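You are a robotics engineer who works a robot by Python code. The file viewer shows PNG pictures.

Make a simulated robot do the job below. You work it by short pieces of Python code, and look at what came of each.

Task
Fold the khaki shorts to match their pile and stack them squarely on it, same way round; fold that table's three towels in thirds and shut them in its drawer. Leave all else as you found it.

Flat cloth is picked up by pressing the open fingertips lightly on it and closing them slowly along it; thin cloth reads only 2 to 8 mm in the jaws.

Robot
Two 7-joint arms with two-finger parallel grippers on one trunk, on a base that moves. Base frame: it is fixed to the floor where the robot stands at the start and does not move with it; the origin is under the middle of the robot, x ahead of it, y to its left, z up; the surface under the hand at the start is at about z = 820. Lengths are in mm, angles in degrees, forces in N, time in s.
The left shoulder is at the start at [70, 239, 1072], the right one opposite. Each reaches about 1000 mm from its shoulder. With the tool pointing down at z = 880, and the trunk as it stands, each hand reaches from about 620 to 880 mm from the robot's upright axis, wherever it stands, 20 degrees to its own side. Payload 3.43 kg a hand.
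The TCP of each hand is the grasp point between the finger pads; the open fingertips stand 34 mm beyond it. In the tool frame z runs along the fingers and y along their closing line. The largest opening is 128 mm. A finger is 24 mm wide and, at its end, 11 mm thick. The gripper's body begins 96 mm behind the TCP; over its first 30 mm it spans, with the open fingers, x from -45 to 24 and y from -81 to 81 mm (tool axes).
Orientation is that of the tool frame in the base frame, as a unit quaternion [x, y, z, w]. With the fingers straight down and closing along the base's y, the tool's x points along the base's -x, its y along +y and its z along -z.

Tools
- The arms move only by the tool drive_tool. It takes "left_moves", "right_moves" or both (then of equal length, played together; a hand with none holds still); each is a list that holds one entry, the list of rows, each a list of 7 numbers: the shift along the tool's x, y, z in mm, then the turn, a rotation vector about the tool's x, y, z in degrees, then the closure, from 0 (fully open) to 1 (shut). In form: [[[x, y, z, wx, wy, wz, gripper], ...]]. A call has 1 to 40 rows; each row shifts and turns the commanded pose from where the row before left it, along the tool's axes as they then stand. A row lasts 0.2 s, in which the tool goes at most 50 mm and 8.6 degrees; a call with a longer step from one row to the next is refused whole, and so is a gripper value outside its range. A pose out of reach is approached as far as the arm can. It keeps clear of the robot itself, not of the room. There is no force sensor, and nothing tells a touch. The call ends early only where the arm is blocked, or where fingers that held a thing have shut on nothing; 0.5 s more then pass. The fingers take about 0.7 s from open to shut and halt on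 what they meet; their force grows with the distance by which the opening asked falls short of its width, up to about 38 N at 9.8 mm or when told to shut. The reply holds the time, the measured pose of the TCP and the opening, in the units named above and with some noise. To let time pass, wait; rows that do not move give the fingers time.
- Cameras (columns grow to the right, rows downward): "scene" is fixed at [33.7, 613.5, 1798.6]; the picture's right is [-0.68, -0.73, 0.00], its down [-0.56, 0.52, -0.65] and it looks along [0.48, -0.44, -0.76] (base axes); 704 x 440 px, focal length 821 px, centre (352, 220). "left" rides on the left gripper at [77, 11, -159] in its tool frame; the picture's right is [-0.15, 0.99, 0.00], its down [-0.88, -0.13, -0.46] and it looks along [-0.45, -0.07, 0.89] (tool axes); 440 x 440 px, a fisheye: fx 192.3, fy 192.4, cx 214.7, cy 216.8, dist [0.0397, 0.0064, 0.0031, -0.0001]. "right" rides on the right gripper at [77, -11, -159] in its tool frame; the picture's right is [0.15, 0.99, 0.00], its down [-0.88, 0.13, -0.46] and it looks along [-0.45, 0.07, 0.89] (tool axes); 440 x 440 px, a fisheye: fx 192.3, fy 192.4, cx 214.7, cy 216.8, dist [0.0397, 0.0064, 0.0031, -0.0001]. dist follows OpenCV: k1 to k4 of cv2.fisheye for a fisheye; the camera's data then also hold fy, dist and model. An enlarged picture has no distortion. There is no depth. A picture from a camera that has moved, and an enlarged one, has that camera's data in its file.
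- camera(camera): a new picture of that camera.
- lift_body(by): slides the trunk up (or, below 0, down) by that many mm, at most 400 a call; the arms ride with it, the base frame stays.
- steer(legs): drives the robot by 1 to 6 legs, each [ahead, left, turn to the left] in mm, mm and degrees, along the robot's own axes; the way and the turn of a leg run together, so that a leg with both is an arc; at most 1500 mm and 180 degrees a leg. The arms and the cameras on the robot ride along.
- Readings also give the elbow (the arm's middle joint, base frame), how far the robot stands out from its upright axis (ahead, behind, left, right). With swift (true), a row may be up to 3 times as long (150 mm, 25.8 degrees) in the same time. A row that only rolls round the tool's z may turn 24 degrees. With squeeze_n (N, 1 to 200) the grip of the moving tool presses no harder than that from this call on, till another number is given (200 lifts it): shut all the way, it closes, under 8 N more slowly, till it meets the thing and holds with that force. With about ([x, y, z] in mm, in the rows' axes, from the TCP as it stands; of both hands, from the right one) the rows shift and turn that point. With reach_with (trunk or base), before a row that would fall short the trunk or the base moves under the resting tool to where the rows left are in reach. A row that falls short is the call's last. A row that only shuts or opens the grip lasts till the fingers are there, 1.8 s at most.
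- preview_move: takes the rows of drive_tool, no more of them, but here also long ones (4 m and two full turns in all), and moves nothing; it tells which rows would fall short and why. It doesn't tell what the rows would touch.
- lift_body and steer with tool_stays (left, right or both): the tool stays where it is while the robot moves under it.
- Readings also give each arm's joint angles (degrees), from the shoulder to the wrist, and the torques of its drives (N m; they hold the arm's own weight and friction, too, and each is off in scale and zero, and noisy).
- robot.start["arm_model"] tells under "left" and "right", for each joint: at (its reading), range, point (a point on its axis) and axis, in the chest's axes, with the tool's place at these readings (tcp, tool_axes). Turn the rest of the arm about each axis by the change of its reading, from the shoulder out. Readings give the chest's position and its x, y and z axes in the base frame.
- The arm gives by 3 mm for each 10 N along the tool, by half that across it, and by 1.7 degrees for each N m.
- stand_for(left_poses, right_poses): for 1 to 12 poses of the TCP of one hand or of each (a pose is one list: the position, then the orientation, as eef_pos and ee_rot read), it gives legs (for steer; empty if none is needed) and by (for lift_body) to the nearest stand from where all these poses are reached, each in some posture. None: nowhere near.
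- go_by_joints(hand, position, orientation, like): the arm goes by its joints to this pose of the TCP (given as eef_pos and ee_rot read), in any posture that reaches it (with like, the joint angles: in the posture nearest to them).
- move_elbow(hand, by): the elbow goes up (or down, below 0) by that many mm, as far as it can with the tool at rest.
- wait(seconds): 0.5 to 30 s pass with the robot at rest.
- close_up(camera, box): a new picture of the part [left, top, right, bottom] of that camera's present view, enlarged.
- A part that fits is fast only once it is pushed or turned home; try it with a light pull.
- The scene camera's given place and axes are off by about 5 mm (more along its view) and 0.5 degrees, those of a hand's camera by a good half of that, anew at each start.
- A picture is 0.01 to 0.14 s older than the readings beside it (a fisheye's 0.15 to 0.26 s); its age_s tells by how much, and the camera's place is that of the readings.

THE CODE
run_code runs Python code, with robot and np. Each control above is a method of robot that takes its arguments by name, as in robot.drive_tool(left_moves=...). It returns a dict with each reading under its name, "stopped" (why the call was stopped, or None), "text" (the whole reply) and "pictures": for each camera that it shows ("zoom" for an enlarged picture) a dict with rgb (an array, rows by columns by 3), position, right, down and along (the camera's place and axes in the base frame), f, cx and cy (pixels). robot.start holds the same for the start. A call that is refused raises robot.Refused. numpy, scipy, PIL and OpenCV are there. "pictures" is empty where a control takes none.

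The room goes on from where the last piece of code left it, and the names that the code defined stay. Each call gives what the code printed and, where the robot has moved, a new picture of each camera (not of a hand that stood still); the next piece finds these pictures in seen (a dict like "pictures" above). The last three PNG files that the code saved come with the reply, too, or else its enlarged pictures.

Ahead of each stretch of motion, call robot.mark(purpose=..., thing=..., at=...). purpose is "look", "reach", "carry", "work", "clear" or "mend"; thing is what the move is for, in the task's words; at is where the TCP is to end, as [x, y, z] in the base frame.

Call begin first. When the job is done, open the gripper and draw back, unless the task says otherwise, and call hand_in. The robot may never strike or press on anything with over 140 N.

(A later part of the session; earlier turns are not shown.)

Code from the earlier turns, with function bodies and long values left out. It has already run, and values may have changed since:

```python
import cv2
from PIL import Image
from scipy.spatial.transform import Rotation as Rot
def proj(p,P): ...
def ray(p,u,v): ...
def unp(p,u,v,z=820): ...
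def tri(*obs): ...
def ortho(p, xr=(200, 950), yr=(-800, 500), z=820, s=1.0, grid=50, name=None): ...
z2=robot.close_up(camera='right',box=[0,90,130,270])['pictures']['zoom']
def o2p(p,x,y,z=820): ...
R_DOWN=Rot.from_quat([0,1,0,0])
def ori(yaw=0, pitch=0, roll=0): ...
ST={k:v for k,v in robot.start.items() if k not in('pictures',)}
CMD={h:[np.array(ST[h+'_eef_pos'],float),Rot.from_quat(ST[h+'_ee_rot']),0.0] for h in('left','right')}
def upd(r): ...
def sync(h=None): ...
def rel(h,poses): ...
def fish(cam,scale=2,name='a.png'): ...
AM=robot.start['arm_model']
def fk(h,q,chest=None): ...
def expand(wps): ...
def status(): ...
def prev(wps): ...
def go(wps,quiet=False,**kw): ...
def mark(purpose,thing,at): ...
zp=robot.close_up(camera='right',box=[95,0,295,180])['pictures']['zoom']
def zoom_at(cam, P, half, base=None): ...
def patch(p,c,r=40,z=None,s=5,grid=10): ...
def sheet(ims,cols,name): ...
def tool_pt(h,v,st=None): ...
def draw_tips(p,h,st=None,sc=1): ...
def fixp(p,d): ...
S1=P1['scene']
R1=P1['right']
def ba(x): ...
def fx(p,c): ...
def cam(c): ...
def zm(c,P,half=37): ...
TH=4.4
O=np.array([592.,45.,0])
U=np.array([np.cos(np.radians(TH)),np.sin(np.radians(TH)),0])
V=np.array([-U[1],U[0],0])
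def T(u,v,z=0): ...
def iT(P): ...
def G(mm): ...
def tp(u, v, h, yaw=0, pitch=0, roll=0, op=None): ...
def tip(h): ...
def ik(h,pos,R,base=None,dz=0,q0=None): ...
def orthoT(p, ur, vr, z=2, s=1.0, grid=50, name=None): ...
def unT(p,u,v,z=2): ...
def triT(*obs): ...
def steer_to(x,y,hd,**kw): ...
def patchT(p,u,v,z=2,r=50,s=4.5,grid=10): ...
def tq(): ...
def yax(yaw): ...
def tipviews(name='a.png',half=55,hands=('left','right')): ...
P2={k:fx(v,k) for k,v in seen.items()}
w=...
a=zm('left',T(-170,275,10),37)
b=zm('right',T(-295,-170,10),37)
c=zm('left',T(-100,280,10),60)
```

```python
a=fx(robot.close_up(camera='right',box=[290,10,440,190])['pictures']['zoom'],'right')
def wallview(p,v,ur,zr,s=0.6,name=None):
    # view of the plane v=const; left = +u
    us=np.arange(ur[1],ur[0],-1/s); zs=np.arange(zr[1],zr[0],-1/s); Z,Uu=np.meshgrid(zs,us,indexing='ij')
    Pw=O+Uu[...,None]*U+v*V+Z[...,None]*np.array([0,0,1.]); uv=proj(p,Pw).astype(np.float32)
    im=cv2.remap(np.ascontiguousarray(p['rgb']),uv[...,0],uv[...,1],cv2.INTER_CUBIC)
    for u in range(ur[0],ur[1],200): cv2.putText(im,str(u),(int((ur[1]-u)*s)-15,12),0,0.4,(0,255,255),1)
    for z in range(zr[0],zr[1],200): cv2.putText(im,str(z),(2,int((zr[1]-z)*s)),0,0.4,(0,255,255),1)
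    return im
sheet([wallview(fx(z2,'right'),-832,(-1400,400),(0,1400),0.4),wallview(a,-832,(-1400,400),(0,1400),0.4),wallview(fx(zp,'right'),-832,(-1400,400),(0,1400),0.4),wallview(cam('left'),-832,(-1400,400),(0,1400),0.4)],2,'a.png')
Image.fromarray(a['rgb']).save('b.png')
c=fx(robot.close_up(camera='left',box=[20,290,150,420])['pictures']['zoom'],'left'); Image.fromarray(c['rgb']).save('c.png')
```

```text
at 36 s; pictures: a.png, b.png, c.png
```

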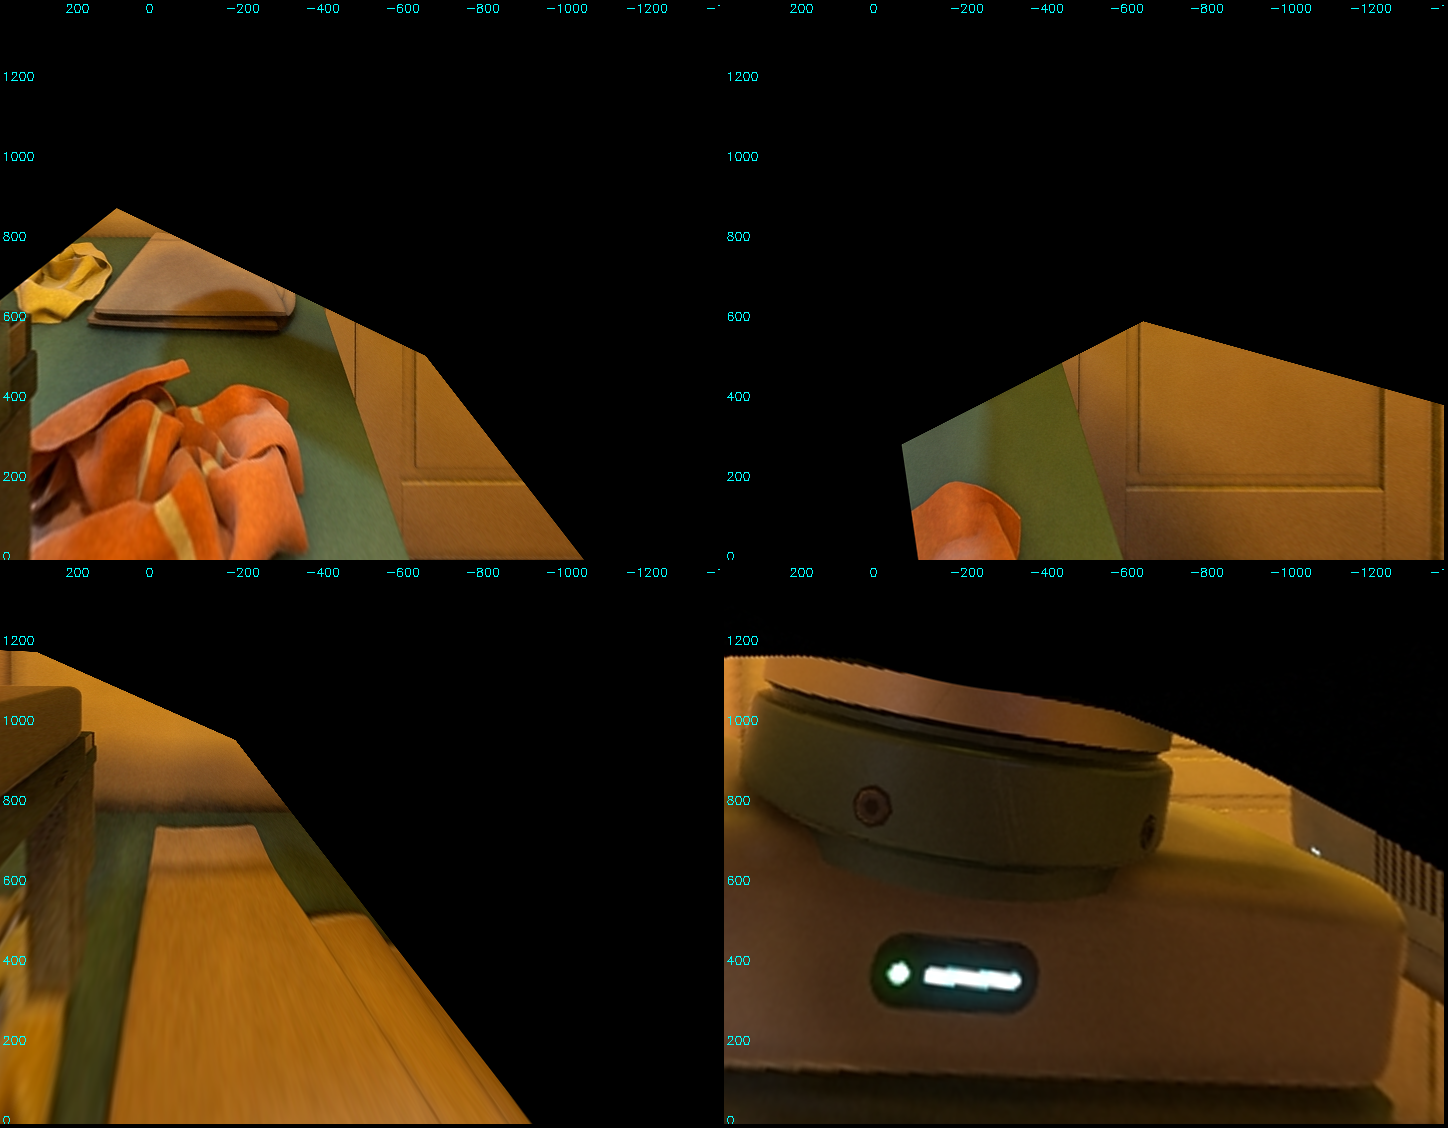

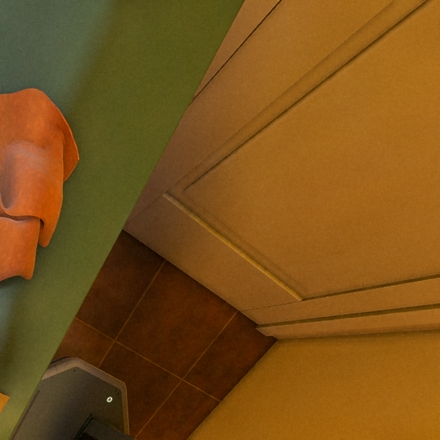

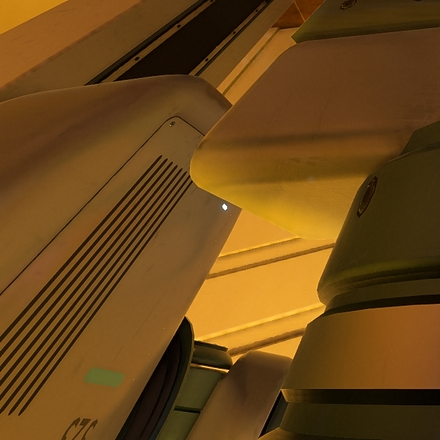

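```python
def baseW(u,v,hd): P=T(u,v); return (P[0],P[1],hd+TH)
def baseT(): b=ST['robot x, y, heading']; q=iT([b[0],b[1],0]); return (q[0],q[1],round(b[2]-TH,1))
def ikstep(h,q,pl,Rl):
    rg=np.array(AM[h]['range']); q=q.copy()
    for it in range(30):
        t,Rt,pts,axs=fk(h,q); e=np.concatenate([pl-t,Rot.from_matrix(Rl@Rt.T).as_rotvec()*300])
        if np.linalg.norm(e)<0.3: break
        J=np.concatenate([np.cross(axs,t-pts).T,axs.T*300]); Wt=np.ones(7)
        for k in range(3):
            Jw=J*Wt; dq=np.degrees(Wt*(Jw.T@np.linalg.solve(Jw@Jw.T+100*np.eye(6),e)))
            bad=((q+dq<rg[:,0]+1)|(q+dq>rg[:,1]-1))&(Wt>0.5)
            if not bad.any(): break
            Wt[bad]=0.0
        q=np.clip(q+dq*min(1,8/max(1e-6,abs(dq).max())),rg[:,0]+1,rg[:,1]-1)
    return q,np.linalg.norm(e)
def segd(a,b,c,d):
    A=a+(b-a)*np.linspace(0,1,15)[:,None]; B=c+(d-c)*np.linspace(0,1,15)[:,None]
    return np.linalg.norm(A[:,None]-B[None],axis=-1).min()
def sim(steps):
    save={h:list(CMD[h]) for h in CMD}
    q={h:np.array(ST[h+'_joint angles'],float) for h in CMD}; c=np.array(ST['chest position'],float); hd=ST['robot x, y, heading'][2]
    def caps(h):
        Rb=Rot.from_euler('z',hd,degrees=True); t,Rt,pts,_=fk(h,q[h]); Wp=lambda p: Rb.apply(p+np.array([3,0,-5]))+c
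        sg=1 if h=='left' else -1
        return [(Wp(pts[1]),Wp(pts[3]),65),(Wp(pts[3]),Wp(pts[5]),52),(Wp(pts[5]),Wp(t+Rt@[0,0,-120]),55),(Wp(t+Rt@[-10,-50,-115]),Wp(t+Rt@[-10,50,-115]),38),(Wp(t+Rt@[77,11*sg,-170]),Wp(t+Rt@[30,0,-170]),25),(Wp(t+Rt@[0,0,-96]),Wp(t+Rt@[0,0,25]),18)]
    try:
        for kind,a in steps:
            if kind=='base':
                b=baseW(*a); Rd=Rot.from_euler('z',b[2]-hd,degrees=True); c2=np.array([b[0]+2,b[1]-2,c[2]])
                for h in CMD: CMD[h]=[Rd.apply(CMD[h][0]-c)+c2,Rd*CMD[h][1],CMD[h][2]]
                c=c2; hd=b[2]; print('base',a,{h:iT(CMD[h][0]+CMD[h][1].apply([0,0,34])) for h in CMD})
            elif kind=='trunk':
                c[2]+=a
                for h in CMD: CMD[h]=[CMD[h][0]+[0,0,a],CMD[h][1],CMD[h][2]]
                print('trunk',a)
            else:
                for w in a:
                    o=expand([w]); err={h:0 for h in CMD}; gap=1e9; Rb=Rot.from_euler('z',hd,degrees=True); vmin=1e9
                    for i in range(len(next(iter(o.values())))):
                        for h in o:
                            p,R,g=o[h][i]; q[h],e=ikstep(h,q[h],Rb.inv().apply(p-c)+np.array([-3,0,5]),(Rb.inv()*R).as_matrix()); err[h]=max(err[h],e); CMD[h]=[p,R,g]
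                        cl,cr=caps('left'),caps('right')
                        gap=min(gap,min(segd(A[0],A[1],B[0],B[1])-A[2]-B[2] for A in cl for B in cr))
                        vmin=min(vmin,min(min(iT(A[0])[1],iT(A[1])[1])-A[2] for A in cl+cr))
                    print('  gap %d vmin %d |'%(gap,vmin),' | '.join('%s e%d q%s el%s'%(h[0],err[h],q[h].round().astype(int).tolist(),iT(caps(h)[0][1]).round().astype(int).tolist()) for h in o))
    finally:
        for h in CMD: CMD[h]=save[h]
def pair(v,h,roll=0,uL=-28,uR=-152,op=None,**k): return dict({'left':tp(uL,v,h,0,-8,roll,op),'right':tp(uR,v,h,0,20,roll,op)},**k)
print(baseT())
sim([('arms',[{'left':tp(-150,150,130,-20,-8),'right':tp(-270,0,130,50,15)}]),('base',(-680,330,-30)),('arms',[pair(275,60),pair(275,0)]),('trunk',200),('arms',[pair(60,400,-15),pair(-60,540,-25)]),('base',(-700,-180,-58)),('arms',[pair(-730,520,-25),pair(-520,280,-15),pair(-728,45,-10)])])
```

```text
(np.float64(-718.1), np.float64(-85.6), 0.0)
  gap 106 vmin -522 | l e0 q[113, 40, -101, 98, 113, -98, 37] el[-326, 401, 380] | r e0 q[109, 12, -85, 118, 98, -80, 58] el[-247, -385, 391]
base (-680, 330, -30) {'left': array([-68.4, 252.1, 131.7]), 'right': array([-247.3,  182.2,  133.1])}
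  gap 64 vmin -212 | l e0 q[110, 46, -108, 96, 112, -87, 77] el[-94, 596, 348] | r e0 q[106, -7, -94, 102, 85, -77, 82] el[-346, -44, 362]
  gap 63 vmin -108 | l e0 q[105, 46, -110, 98, 108, -82, 77] el[-87, 595, 321] | r e0 q[102, -8, -99, 103, 79, -74, 84] el[-337, -43, 327]
trunk 200
  gap 60 vmin -208 | l e0 q[113, 25, -98, 71, 121, -86, 77] el[-102, 444, 600] | r e0 q[119, 11, -94, 101, 94, -90, 62] el[-440, -144, 652]
  gap 54 vmin -218 | l e0 q[118, 4, -93, 32, 125, -94, 67] el[-172, 306, 645] | r e0 q[128, 16, -94, 87, 95, -101, 42] el[-495, -153, 707]
base (-700, -180, -58) {'left': array([-306.2, -829.8,  541.7]), 'right': array([-415.7, -771.6,  544.1])}
  gap 50 vmin -850 | l e0 q[117, 23, -99, 31, 118, -92, 71] el[-148, -347, 629] | r e0 q[120, -16, -91, 39, 91, -87, 1] el[-555, -586, 646]
  gap 55 vmin -724 | l e0 q[112, 60, -107, 92, 109, -77, 88] el[-37, -115, 526] | r e0 q[107, -16, -96, 79, 84, -76, 42] el[-534, -616, 562]
  gap 60 vmin -789 | l e0 q[84, 23, -107, 36, 114, -68, 68] el[-129, -384, 394] | r e0 q[83, -8, -106, 54, 80, -56, 12] el[-569, -674, 389]
at 36 s; pictures: none, as the robot has not moved
```

```python
orthoT(fx(zp,'right'),(-340,30),(-820,-470),z=26,s=2.5,grid=20,name='a.png')
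print(triT((fx(S1,'scene'),-150,-350,2),(fx(R1,'right'),-150,-350,2)))
sim([('arms',[{'left':tp(-60,80,130,20,-8),'right':tp(-230,-30,130,55,15)}]),('base',(-705,400,-45)),('arms',[pair(275,60),pair(275,0)]),('trunk',250),('arms',[pair(60,430,-15),pair(-60,535,-20)]),('base',(-705,-165,-55)),('arms',[pair(-725,500,-20),pair(-520,280,-15),pair(-728,45,-10)])])
```

```text
(array([-150., -350.,    2.]), array([0., 0.]))
  gap 127 vmin -527 | l e0 q[111, 28, -103, 77, 116, -95, 68] el[-276, 319, 379] | r e0 q[107, 17, -85, 115, 98, -82, 45] el[-247, -424, 369]
base (-705, 400, -45) {'left': array([-119.7,   53.7,  131.7]), 'right': array([-317.7,   96.1,  133.1])}
  gap 63 vmin -213 | l e0 q[112, 59, -109, 97, 109, -90, 81] el[-74, 603, 330] | r e0 q[103, -15, -91, 90, 85, -75, 62] el[-444, 3, 338]
  gap 63 vmin -63 | l e0 q[107, 60, -111, 99, 106, -84, 81] el[-69, 602, 308] | r e0 q[99, -16, -96, 91, 80, -72, 65] el[-438, 2, 304]
trunk 250
  gap 60 vmin -131 | l e0 q[113, 38, -101, 73, 117, -85, 81] el[-84, 450, 631] | r e0 q[114, -2, -92, 84, 90, -85, 44] el[-516, -66, 666]
  gap 57 vmin -142 | l e0 q[115, 15, -98, 34, 120, -94, 69] el[-157, 303, 669] | r e0 q[119, 3, -91, 70, 91, -90, 26] el[-550, -77, 704]
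base (-705, -165, -55) {'left': array([-117.8, -735.3,  536.7]), 'right': array([-239.9, -713.8,  539.1])}
  gap 57 vmin -769 | l e0 q[110, 10, -100, 10, 118, -96, 60] el[-202, -392, 640] | r e0 q[113, -7, -91, 50, 89, -84, 7] el[-568, -627, 663]
  gap 58 vmin -731 | l e0 q[105, 54, -107, 88, 108, -72, 86] el[-44, -117, 558] | r e0 q[102, -12, -99, 81, 79, -75, 44] el[-529, -622, 576]
  gap 53 vmin -789 | l e16 q[79, 13, -106, 22, 115, -66, 60] el[-177, -389, 404] | r e0 q[79, -6, -106, 50, 78, -53, 10] el[-563, -658, 405]
at 36 s; pictures: a.png
```

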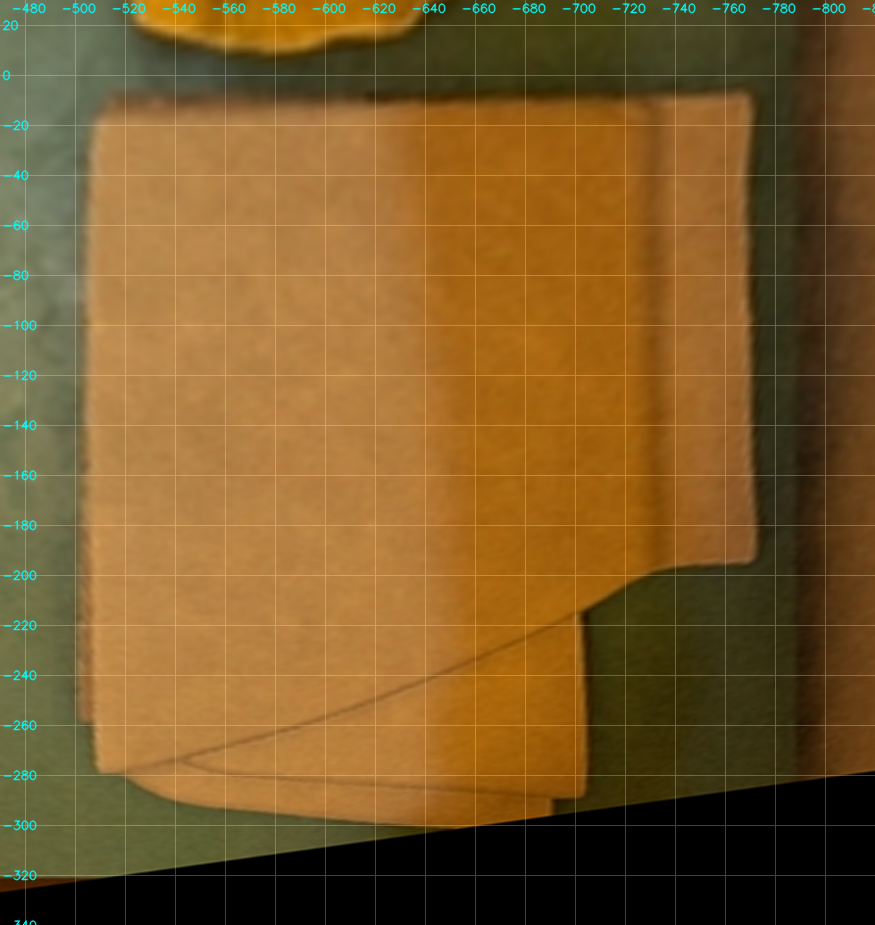

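```python
def pre(pose,bt):
    b0=ST['robot x, y, heading']; b1=baseW(*bt); Rd=Rot.from_euler('z',b0[2]-b1[2],degrees=True)
    return (Rd.apply(pose[0]-np.array([b1[0],b1[1],0]))+np.array([b0[0],b0[1],0]),Rd*pose[1],pose[2])
SG=(-705,400,-45)
w=[{'left':pre(tp(-28,240,110,0,-8,0,52),SG),'right':pre(tp(-165,225,110,0,20,0,52),SG),'w':8.4}]
sim([('arms',w),('base',SG),('arms',[pair(275,0)]),('trunk',200),('arms',[pair(60,430,-15),pair(-60,535,-20)]),('base',(-705,-205,-57)),('arms',[pair(-725,500,-20),pair(-520,280,-15),pair(-728,45,-10)])])
prev(w)
```

```text
gap 77 vmin -516 | l e0 q[113, 54, -105, 91, 112, -95, 82] el[-390, 478, 348] | r e0 q[106, -9, -88, 91, 90, -78, 58] el[-247, -230, 366]
base (-705, 400, -45) {'left': array([-25.1, 242. , 111.7]), 'right': array([-162.1,  227. ,  114.1])}
  gap 63 vmin -88 | l e0 q[105, 60, -109, 99, 105, -85, 81] el[-68, 602, 301] | r e0 q[99, -16, -96, 91, 80, -72, 65] el[-438, 2, 305]
trunk 200
  gap 60 vmin -120 | l e0 q[115, 36, -98, 68, 117, -91, 80] el[-92, 440, 598] | r e0 q[117, -2, -89, 80, 93, -88, 41] el[-521, -55, 639]
  gap 43 vmin -125 | l e3 q[116, 3, -96, 5, 117, -105, 56] el[-222, 236, 635] | r e0 q[122, 1, -89, 63, 93, -94, 20] el[-548, -57, 674]
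base (-705, -205, -57) {'left': array([-137.9, -795.4,  536.7]), 'right': array([-259.2, -769.6,  539.1])}
  gap 45 vmin -813 | l e11 q[114, 12, -98, 5, 114, -104, 57] el[-207, -430, 619] | r e0 q[118, -14, -88, 44, 92, -87, 5] el[-561, -626, 638]
  gap -61 vmin -763 | l e191 q[99, 14, -145, 5, 160, -104, 48] el[-166, -440, 485] | r e0 q[107, -17, -95, 79, 84, -78, 44] el[-526, -630, 559]
  gap -40 vmin -808 | l e167 q[77, 9, -29, 5, 43, -82, 49] el[-193, -460, 381] | r e0 q[84, -7, -106, 58, 77, -57, 17] el[-568, -699, 391]
16 rows: every row is in reach
at 36 s; pictures: scene
```

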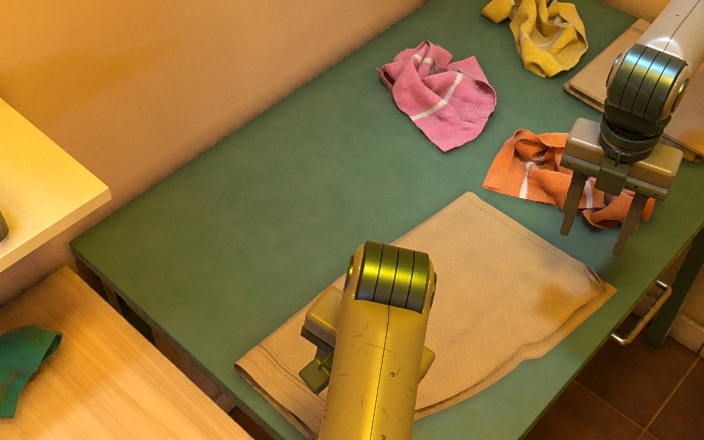

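```python
mark('reach','khaki shorts',tp(-165,225,110,0,20)[0]); go(w,quiet=True)
r=steer_to(*baseW(*SG)); print(baseT(),tip('left'),tip('right'))
c=zm('right',T(-100,270,10),70); orthoT(c,(-250,50),(170,330),z=8,s=3,grid=10,name='a.png');
```

```text
left [549.9, 286.1, 965.6] err [0. 0. 0.] 0.0 open 51.0 elbow [470.0, 610.0, 1171.0] q [113.1, 54.4, -104.3, 92.3, 111.1, -95.2, 82.6]
right [399.1, 257.0, 965.5] err [0. 0. 0.] 0.0 open 51.3 elbow [123.0, -27.0, 1189.0] q [106.2, -8.9, -88.1, 92.2, 88.8, -77.7, 58.2]
chest [-141.9, 382.2, 1070.6] base [-145.9, 385.2, -40.2] t 43.4
(np.float64(-709.6), np.float64(395.8), -44.6) [-28.2 243.7 111.9] [-164.5  226.2  113.5]
at 43 s; pictures: scene, right, left, a.png
```

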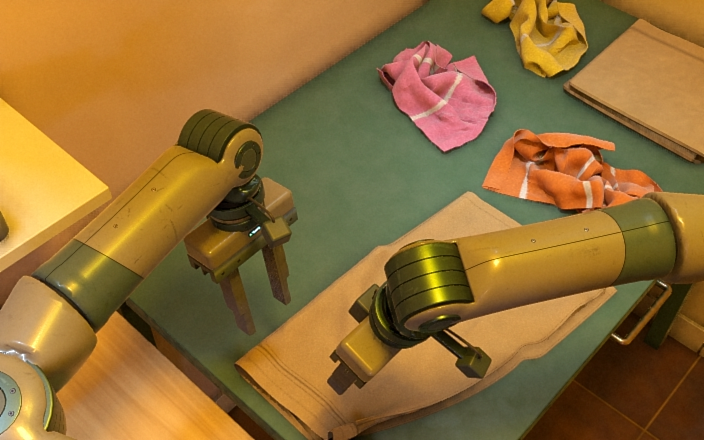

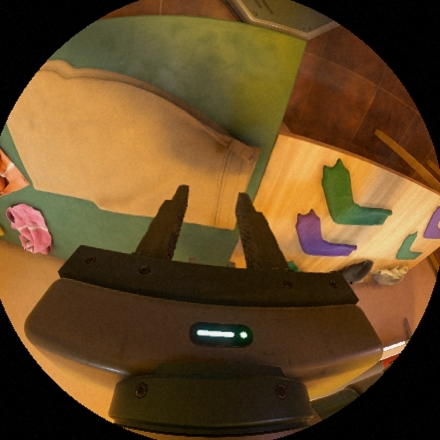

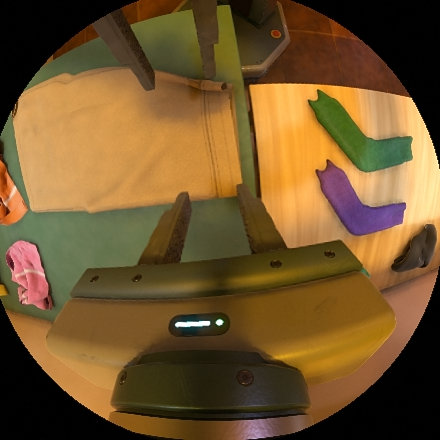

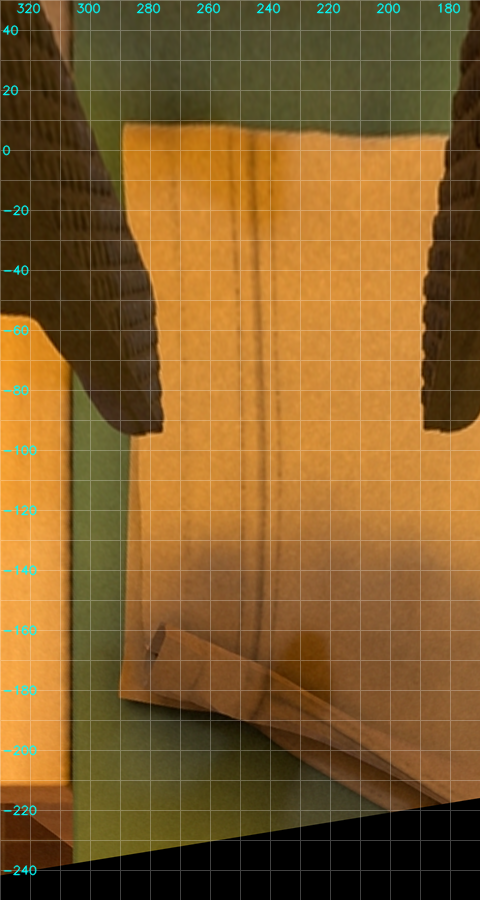

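```python
w=[{'left':tp(-26,275,25,0,-8,-5,46),'right':tp(-138,275,28,0,20,-5,46)},
   {'left':tp(-26,275,-0.5,0,-8,-5),'right':tp(-140,275,4,0,20,-5),'v':13},
   {'right':tp(-168,275,3,0,20,-5),'v':12}]
if prev(w):
    mark('reach','khaki shorts',w[-1]['right'][0]); go(w); print(tip('left'),tip('right')); tipviews('a.png',50)
```

```text
8 rows: every row is in reach
left [549.6, 321.5, 857.6] err [0.1 1.  2.9] 0.4 open 45.8 elbow [464.0, 665.0, 1117.0] q [104.4, 63.2, -106.4, 100.4, 104.3, -81.4, 79.9]
right [391.4, 309.7, 859.8] err [-0.2  1.3  0.9] 0.3 open 45.5 elbow [156.0, 26.0, 1142.0] q [100.9, -17.6, -97.4, 93.1, 78.7, -75.4, 70.2]
chest [-142.6, 383.9, 1070.5] base [-145.9, 385.4, -40.2] t 45.4
[-25.8 275.7   4.1] [-168.   276.4    8. ]
at 45 s; pictures: scene, right, left, a.png
```

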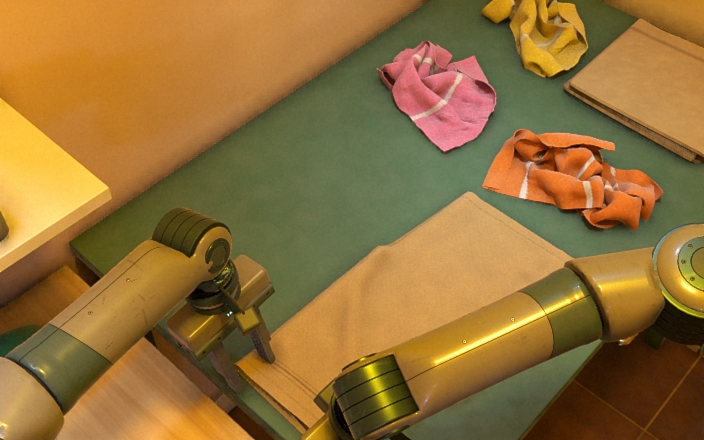

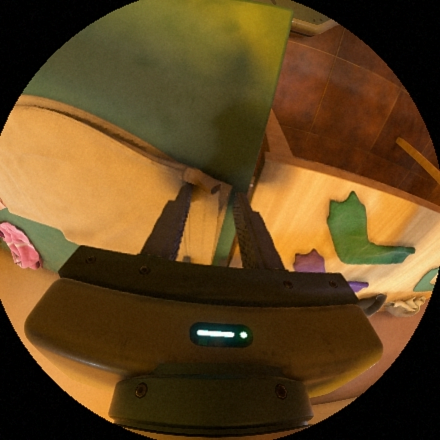

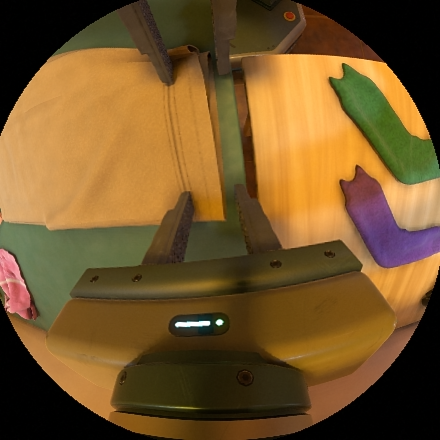

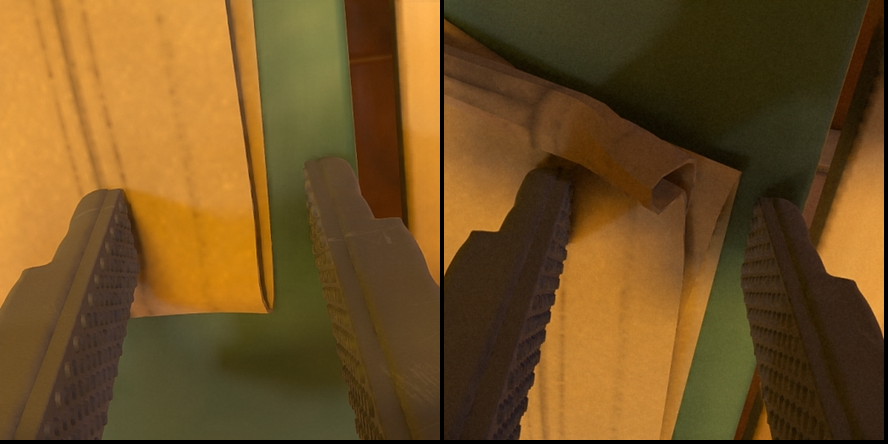

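```python
c=zm('right',T(-180,270,10),45); d=zm('left',T(-180,270,10),40)
sheet([patchT(c,-180,270,z=6,r=50,s=5),patchT(d,-180,270,z=6,r=50,s=5),d['rgb']],3,'a.png')
```

```text
at 45 s; pictures: a.png
```

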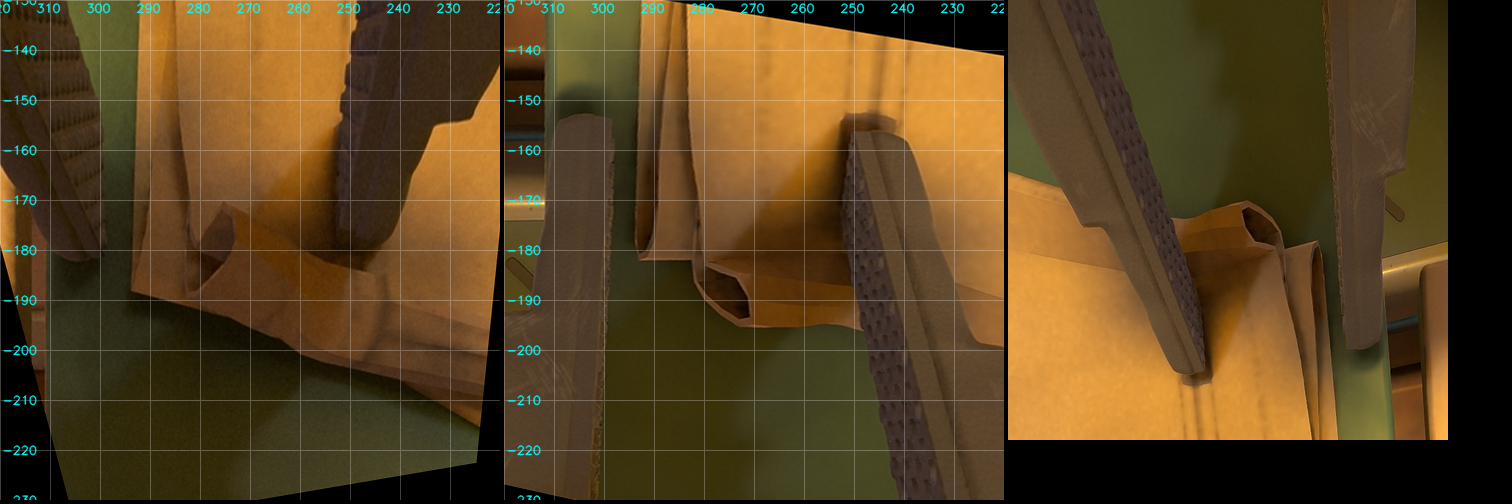

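```python
mark('work','khaki shorts',tp(-168,256,0.5,0,20,-5)[0])
go([{'right':tp(-167,275,0,0,20,-5),'n':1},{'left':tp(-26,256,0.5,0,-8,-5,0),'right':tp(-167,256,0.5,0,20,-5,0),'n':9},{'n':2,'left':(None,None,None)}])
print(tip('left'),tip('right')); 
sheet([zm('left',tool_pt('left',(0,0,34)),40)['rgb'],zm('right',tool_pt('right',(0,0,34)),40)['rgb'],zm('left',T(-160,260,10),40)['rgb']],3,'a.png')
```

```text
left [551.0, 303.3, 859.1] err [0.1 1.7 3.4] 0.4 open 9.9 elbow [470.0, 646.0, 1119.0] q [103.7, 60.6, -105.8, 98.2, 105.0, -81.5, 80.2]
right [393.9, 292.7, 860.2] err [-0.2  3.2  3.8] 0.5 open 9.9 elbow [152.0, 13.0, 1141.0] q [100.7, -15.7, -97.6, 93.7, 78.4, -75.2, 68.8]
chest [-143.3, 384.4, 1070.5] base [-145.9, 385.5, -40.2] t 47.8
[-26.  257.6   5.6] [-166.7  259.2    8.5]
at 48 s; pictures: scene, right, left, a.png
```

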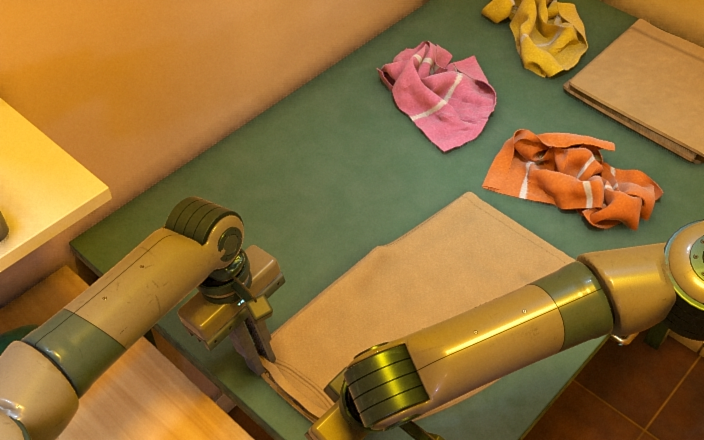

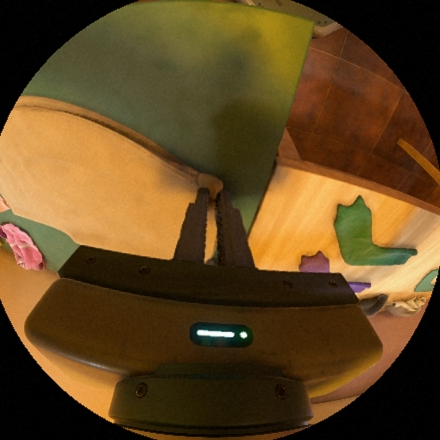

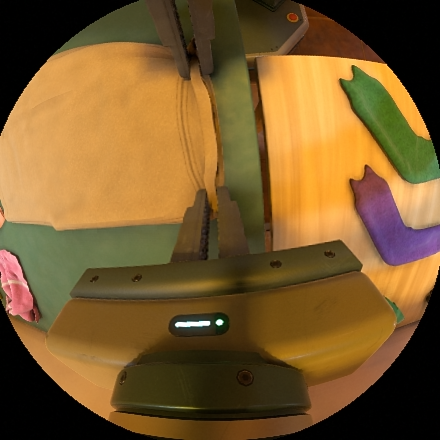

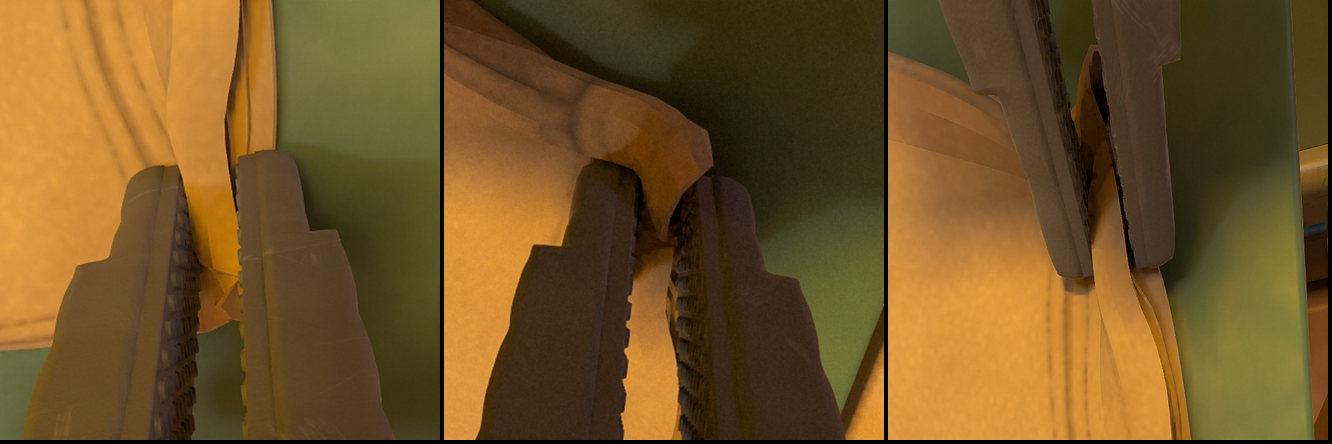

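```python
UL,UR=-26,-167
def pair(v,h,roll=0,du=0,dv=0,op=None,**k): return dict({'left':tp(UL+du,v+dv,h,0,-8,roll,op),'right':tp(UR+du,v-dv,h,0,20,roll,op)},**k)
mark('carry','khaki shorts',pair(215,90)['right'][0])
go([pair(250,25,-6,v_=0) if False else dict(pair(250,25,-6),v=13),dict(pair(215,90,-8),v=30)])
sheet([zm('left',tool_pt('left',(0,0,50)),60)['rgb'],zm('right',tool_pt('right',(0,0,50)),60)['rgb'],zm('left',tool_pt('right',(0,0,50)),45)['rgb']],3,'a.png')
Image.fromarray(zm('scene',T(-90,215,60),70)['rgb']).save('b.png')
```

```text
left [554.8, 264.5, 944.9] err [ 0.9  2.1 -0.1] 0.1 open 9.9 elbow [471.0, 620.0, 1155.0] q [109.9, 56.4, -102.7, 93.9, 110.0, -86.4, 81.6]
right [397.6, 252.3, 946.2] err [0.4 1.9 0.5] 0.2 open 9.6 elbow [130.0, -5.0, 1197.0] q [107.9, -11.9, -92.2, 92.7, 85.6, -80.6, 63.1]
chest [-141.5, 383.4, 1071.3] base [-145.9, 385.4, -40.2] t 49.4
at 49 s; pictures: scene, right, left, a.png, b.png
```

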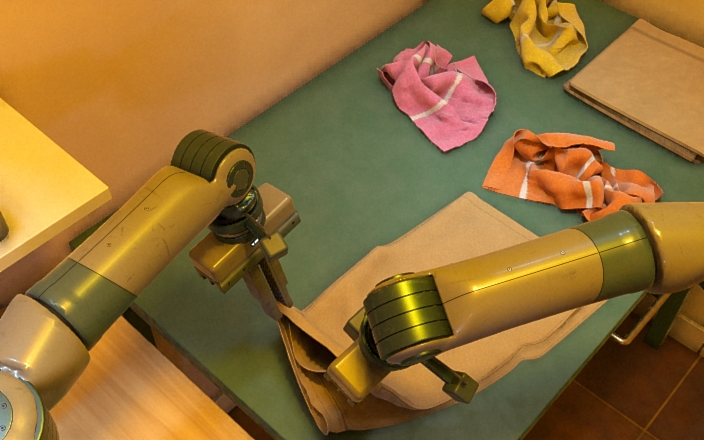

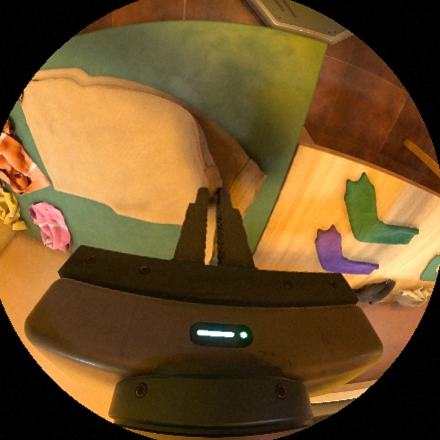

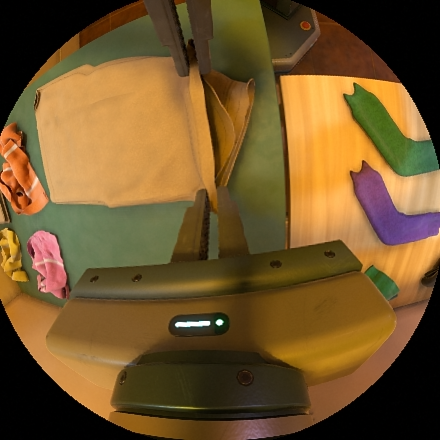

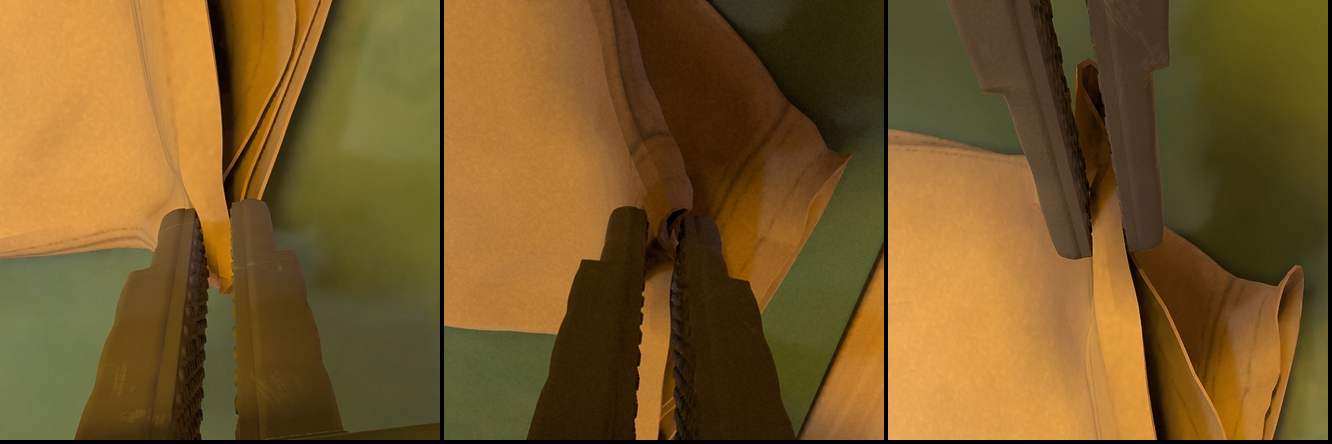

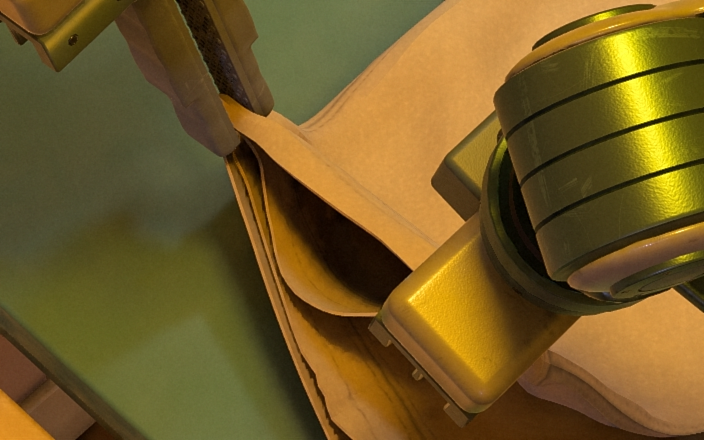

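```python
SG2=(-705,480,-33)
mark('mend','khaki shorts',CMD['right'][0])
r=steer_to(*baseW(*SG2),tool_stays='both'); print(baseT(),tip('left'),tip('right'))
w=[dict(pair(272,40,-8),v=30),dict(pair(305,9,-10),v=20)]
sim([('arms',w+[{'right':tp(-160,330,-5,0,15,-24,50)}])])
if prev(w):
    mark('mend','khaki shorts',w[-1]['right'][0]); go(w)
    sheet([zm('left',T(-110,320,5),70)['rgb'],zm('right',tool_pt('right',(0,0,34)),50)['rgb'],zm('left',tool_pt('right',(0,0,34)),40)['rgb']],3,'a.png')
    Image.fromarray(zm('scene',T(-90,300,10),60)['rgb']).save('b.png')
```

```text
left [554.1, 263.7, 944.4] err [0. 0. 0.] 0.0 open 9.6 elbow [445.0, 614.0, 1164.0] q [104.4, 28.0, -99.2, 72.7, 112.0, -84.8, 77.2]
right [397.2, 251.6, 946.4] err [0. 0. 0.] 0.0 open 9.6 elbow [135.0, -8.0, 1199.0] q [107.9, 10.1, -95.7, 104.7, 84.7, -81.0, 64.2]
chest [-143.8, 467.1, 1070.5] base [-149.4, 467.8, -28.7] t 52.0
(np.float64(-706.8), np.float64(478.4), -33.1) [-25.6 215.9  91.1] [-166.9  216.2   94.7]
  gap 77 vmin -72 | l e0 q[102, 36, -101, 82, 110, -81, 78] el[-90, 632, 316] | r e0 q[104, 3, -98, 105, 81, -80, 72] el[-421, 18, 350]
  gap 78 vmin -35 | l e0 q[100, 42, -102, 88, 108, -77, 78] el[-88, 674, 298] | r e0 q[103, -2, -100, 104, 78, -80, 77] el[-398, 53, 336]
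  gap 70 vmin 35 | r e0 q[104, -16, -105, 91, 83, -90, 77] el[-364, 149, 336]
6 rows: every row is in reach
left [546.4, 353.4, 864.2] err [-0.5  0.   0.4] 0.3 open 9.3 elbow [449.0, 711.0, 1123.0] q [99.9, 41.4, -101.8, 88.1, 107.5, -76.9, 77.6]
right [390.1, 340.8, 865.1] err [-0.1 -0.5  0.5] 0.2 open 9.6 elbow [188.0, 66.0, 1156.0] q [102.2, -1.9, -99.9, 104.1, 77.0, -81.1, 77.1]
chest [-143.8, 467.8, 1070.6] base [-149.3, 467.8, -28.7] t 53.7
at 54 s; pictures: scene, right, left, a.png, b.png
```

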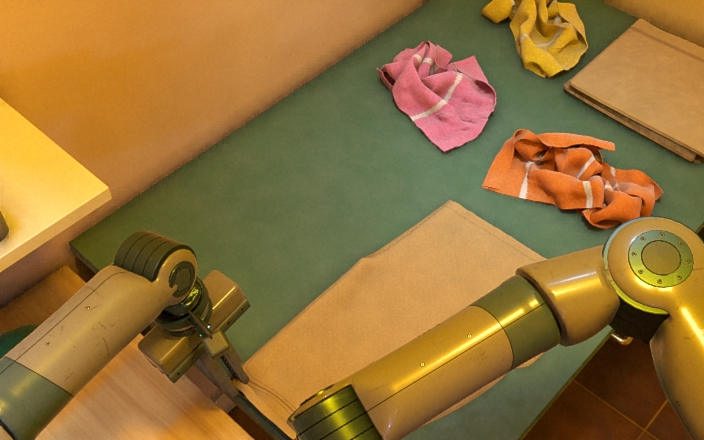

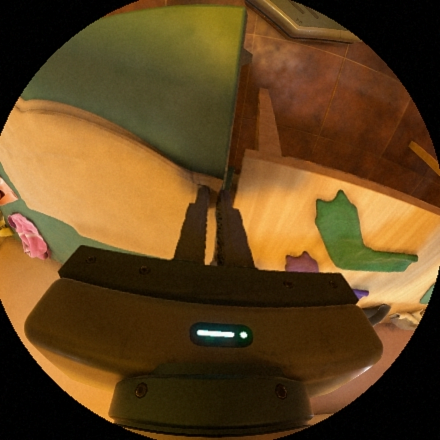

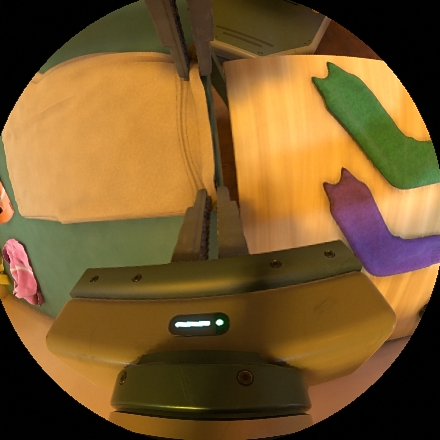

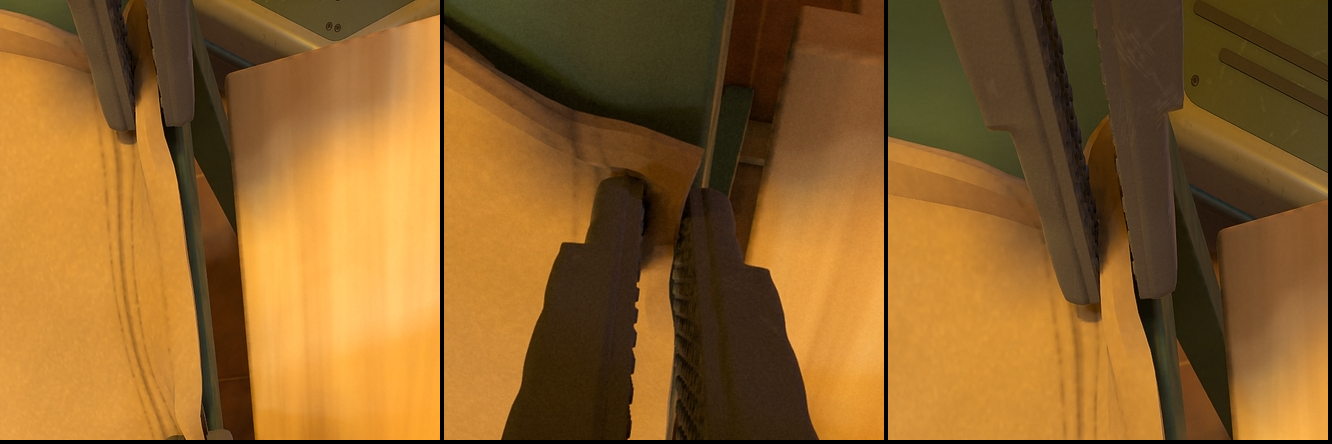

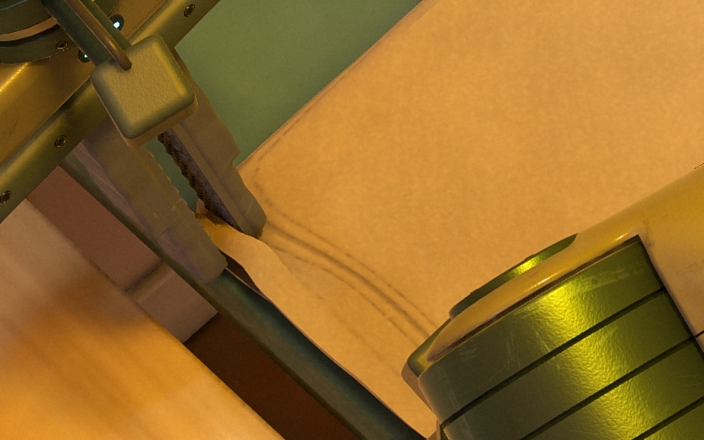

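```python
c=zm('right',T(-200,240,5),70); d=zm('right',T(-290,30,5),45); e=zm('scene',T(-30,-50,5),70)
sheet([orthoT(c,(-300,-100),(120,340),z=5,s=3,grid=20),orthoT(d,(-340,-200),(-150,120),z=5,s=3,grid=20)],2,'a.png')
orthoT(cam('left'),(-350,60),(-200,360),z=5,s=2,grid=50,name='b.png')
Image.fromarray(zm('scene',T(-70,308,5),37)['rgb']).save('c.png')
```

```text
at 54 s; pictures: a.png, b.png, c.png
```

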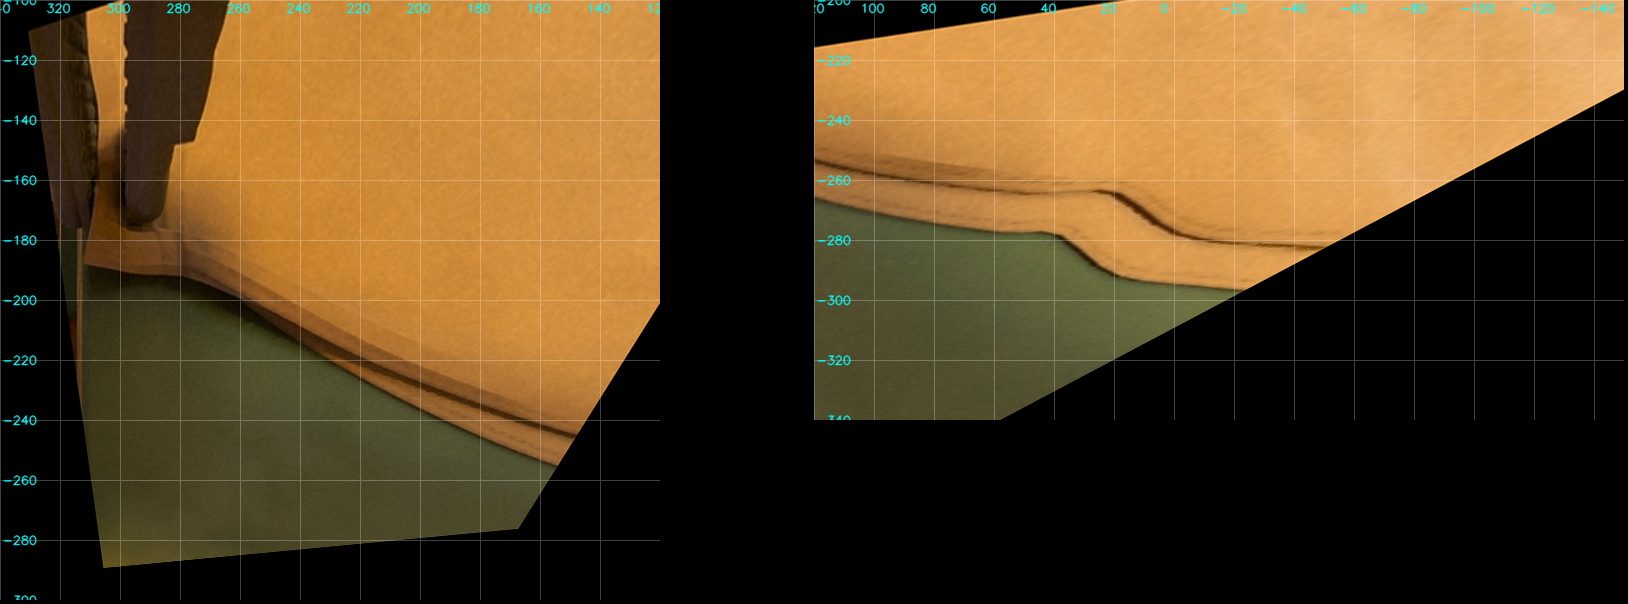

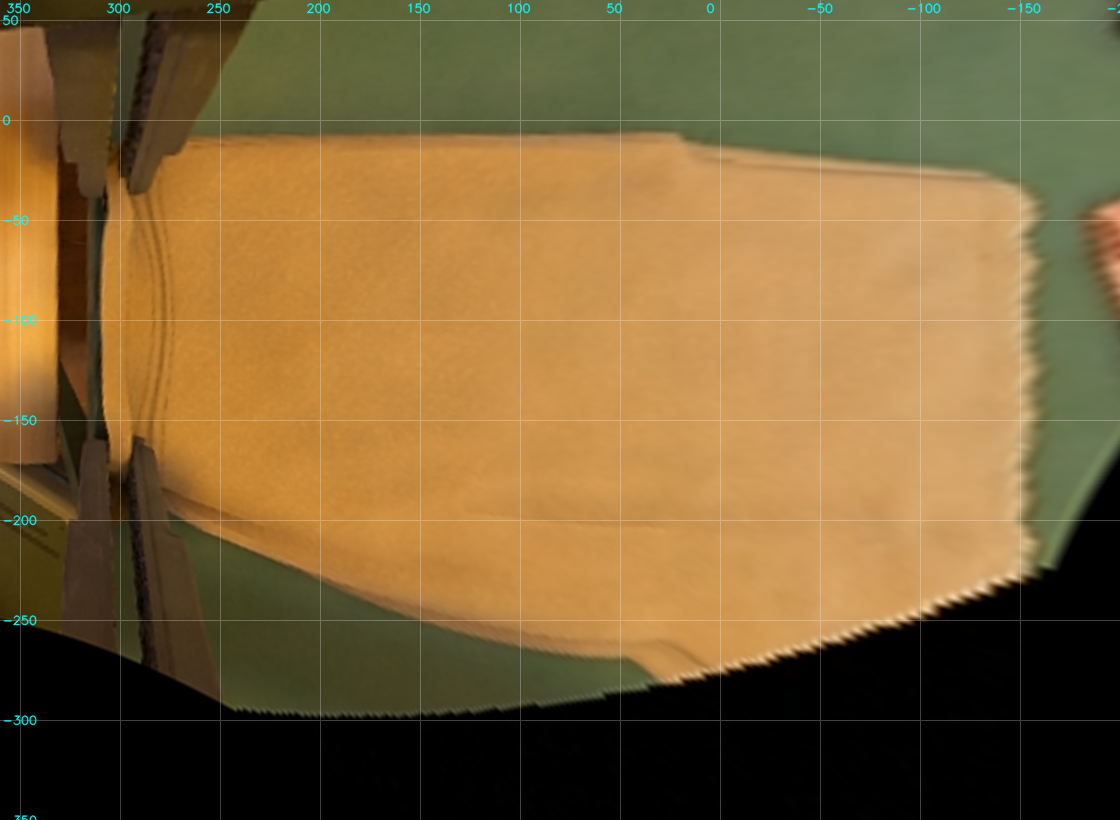

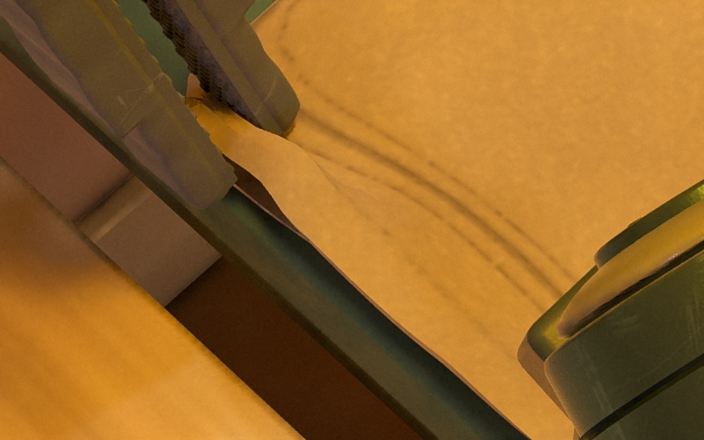

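```python
def ori(yaw=0,pitch=0,roll=0):
    return Rot.from_euler('z',yaw,degrees=True)*Rot.from_euler('x',roll,degrees=True)*Rot.from_euler('y',-pitch,degrees=True)*R_DOWN
w=[dict(pair(333,14,-14),v=15)]
if prev(w):
    mark('mend','khaki shorts',w[-1]['right'][0]); go(w)
    sheet([zm('left',T(-110,330,5),60)['rgb'],zm('right',tool_pt('right',(0,0,34)),45)['rgb'],zm('left',tool_pt('right',(0,0,34)),37)['rgb']],3,'a.png')
    Image.fromarray(zm('scene',T(-70,330,10),45)['rgb']).save('b.png')
```

```text
3 rows: every row is in reach
left [544.4, 383.6, 868.5] err [-0.2  0.1  0.2] 0.2 open 9.3 elbow [440.0, 757.0, 1116.0] q [99.4, 47.7, -100.2, 93.2, 107.1, -74.3, 74.8]
right [387.8, 370.7, 869.2] err [ 0.  -0.3  0.1] 0.2 open 9.6 elbow [199.0, 105.0, 1168.0] q [104.2, -7.4, -100.9, 102.0, 78.1, -83.1, 75.7]
chest [-143.7, 468.2, 1070.9] base [-149.3, 467.8, -28.7] t 55.0
at 55 s; pictures: scene, right, left, a.png, b.png
```

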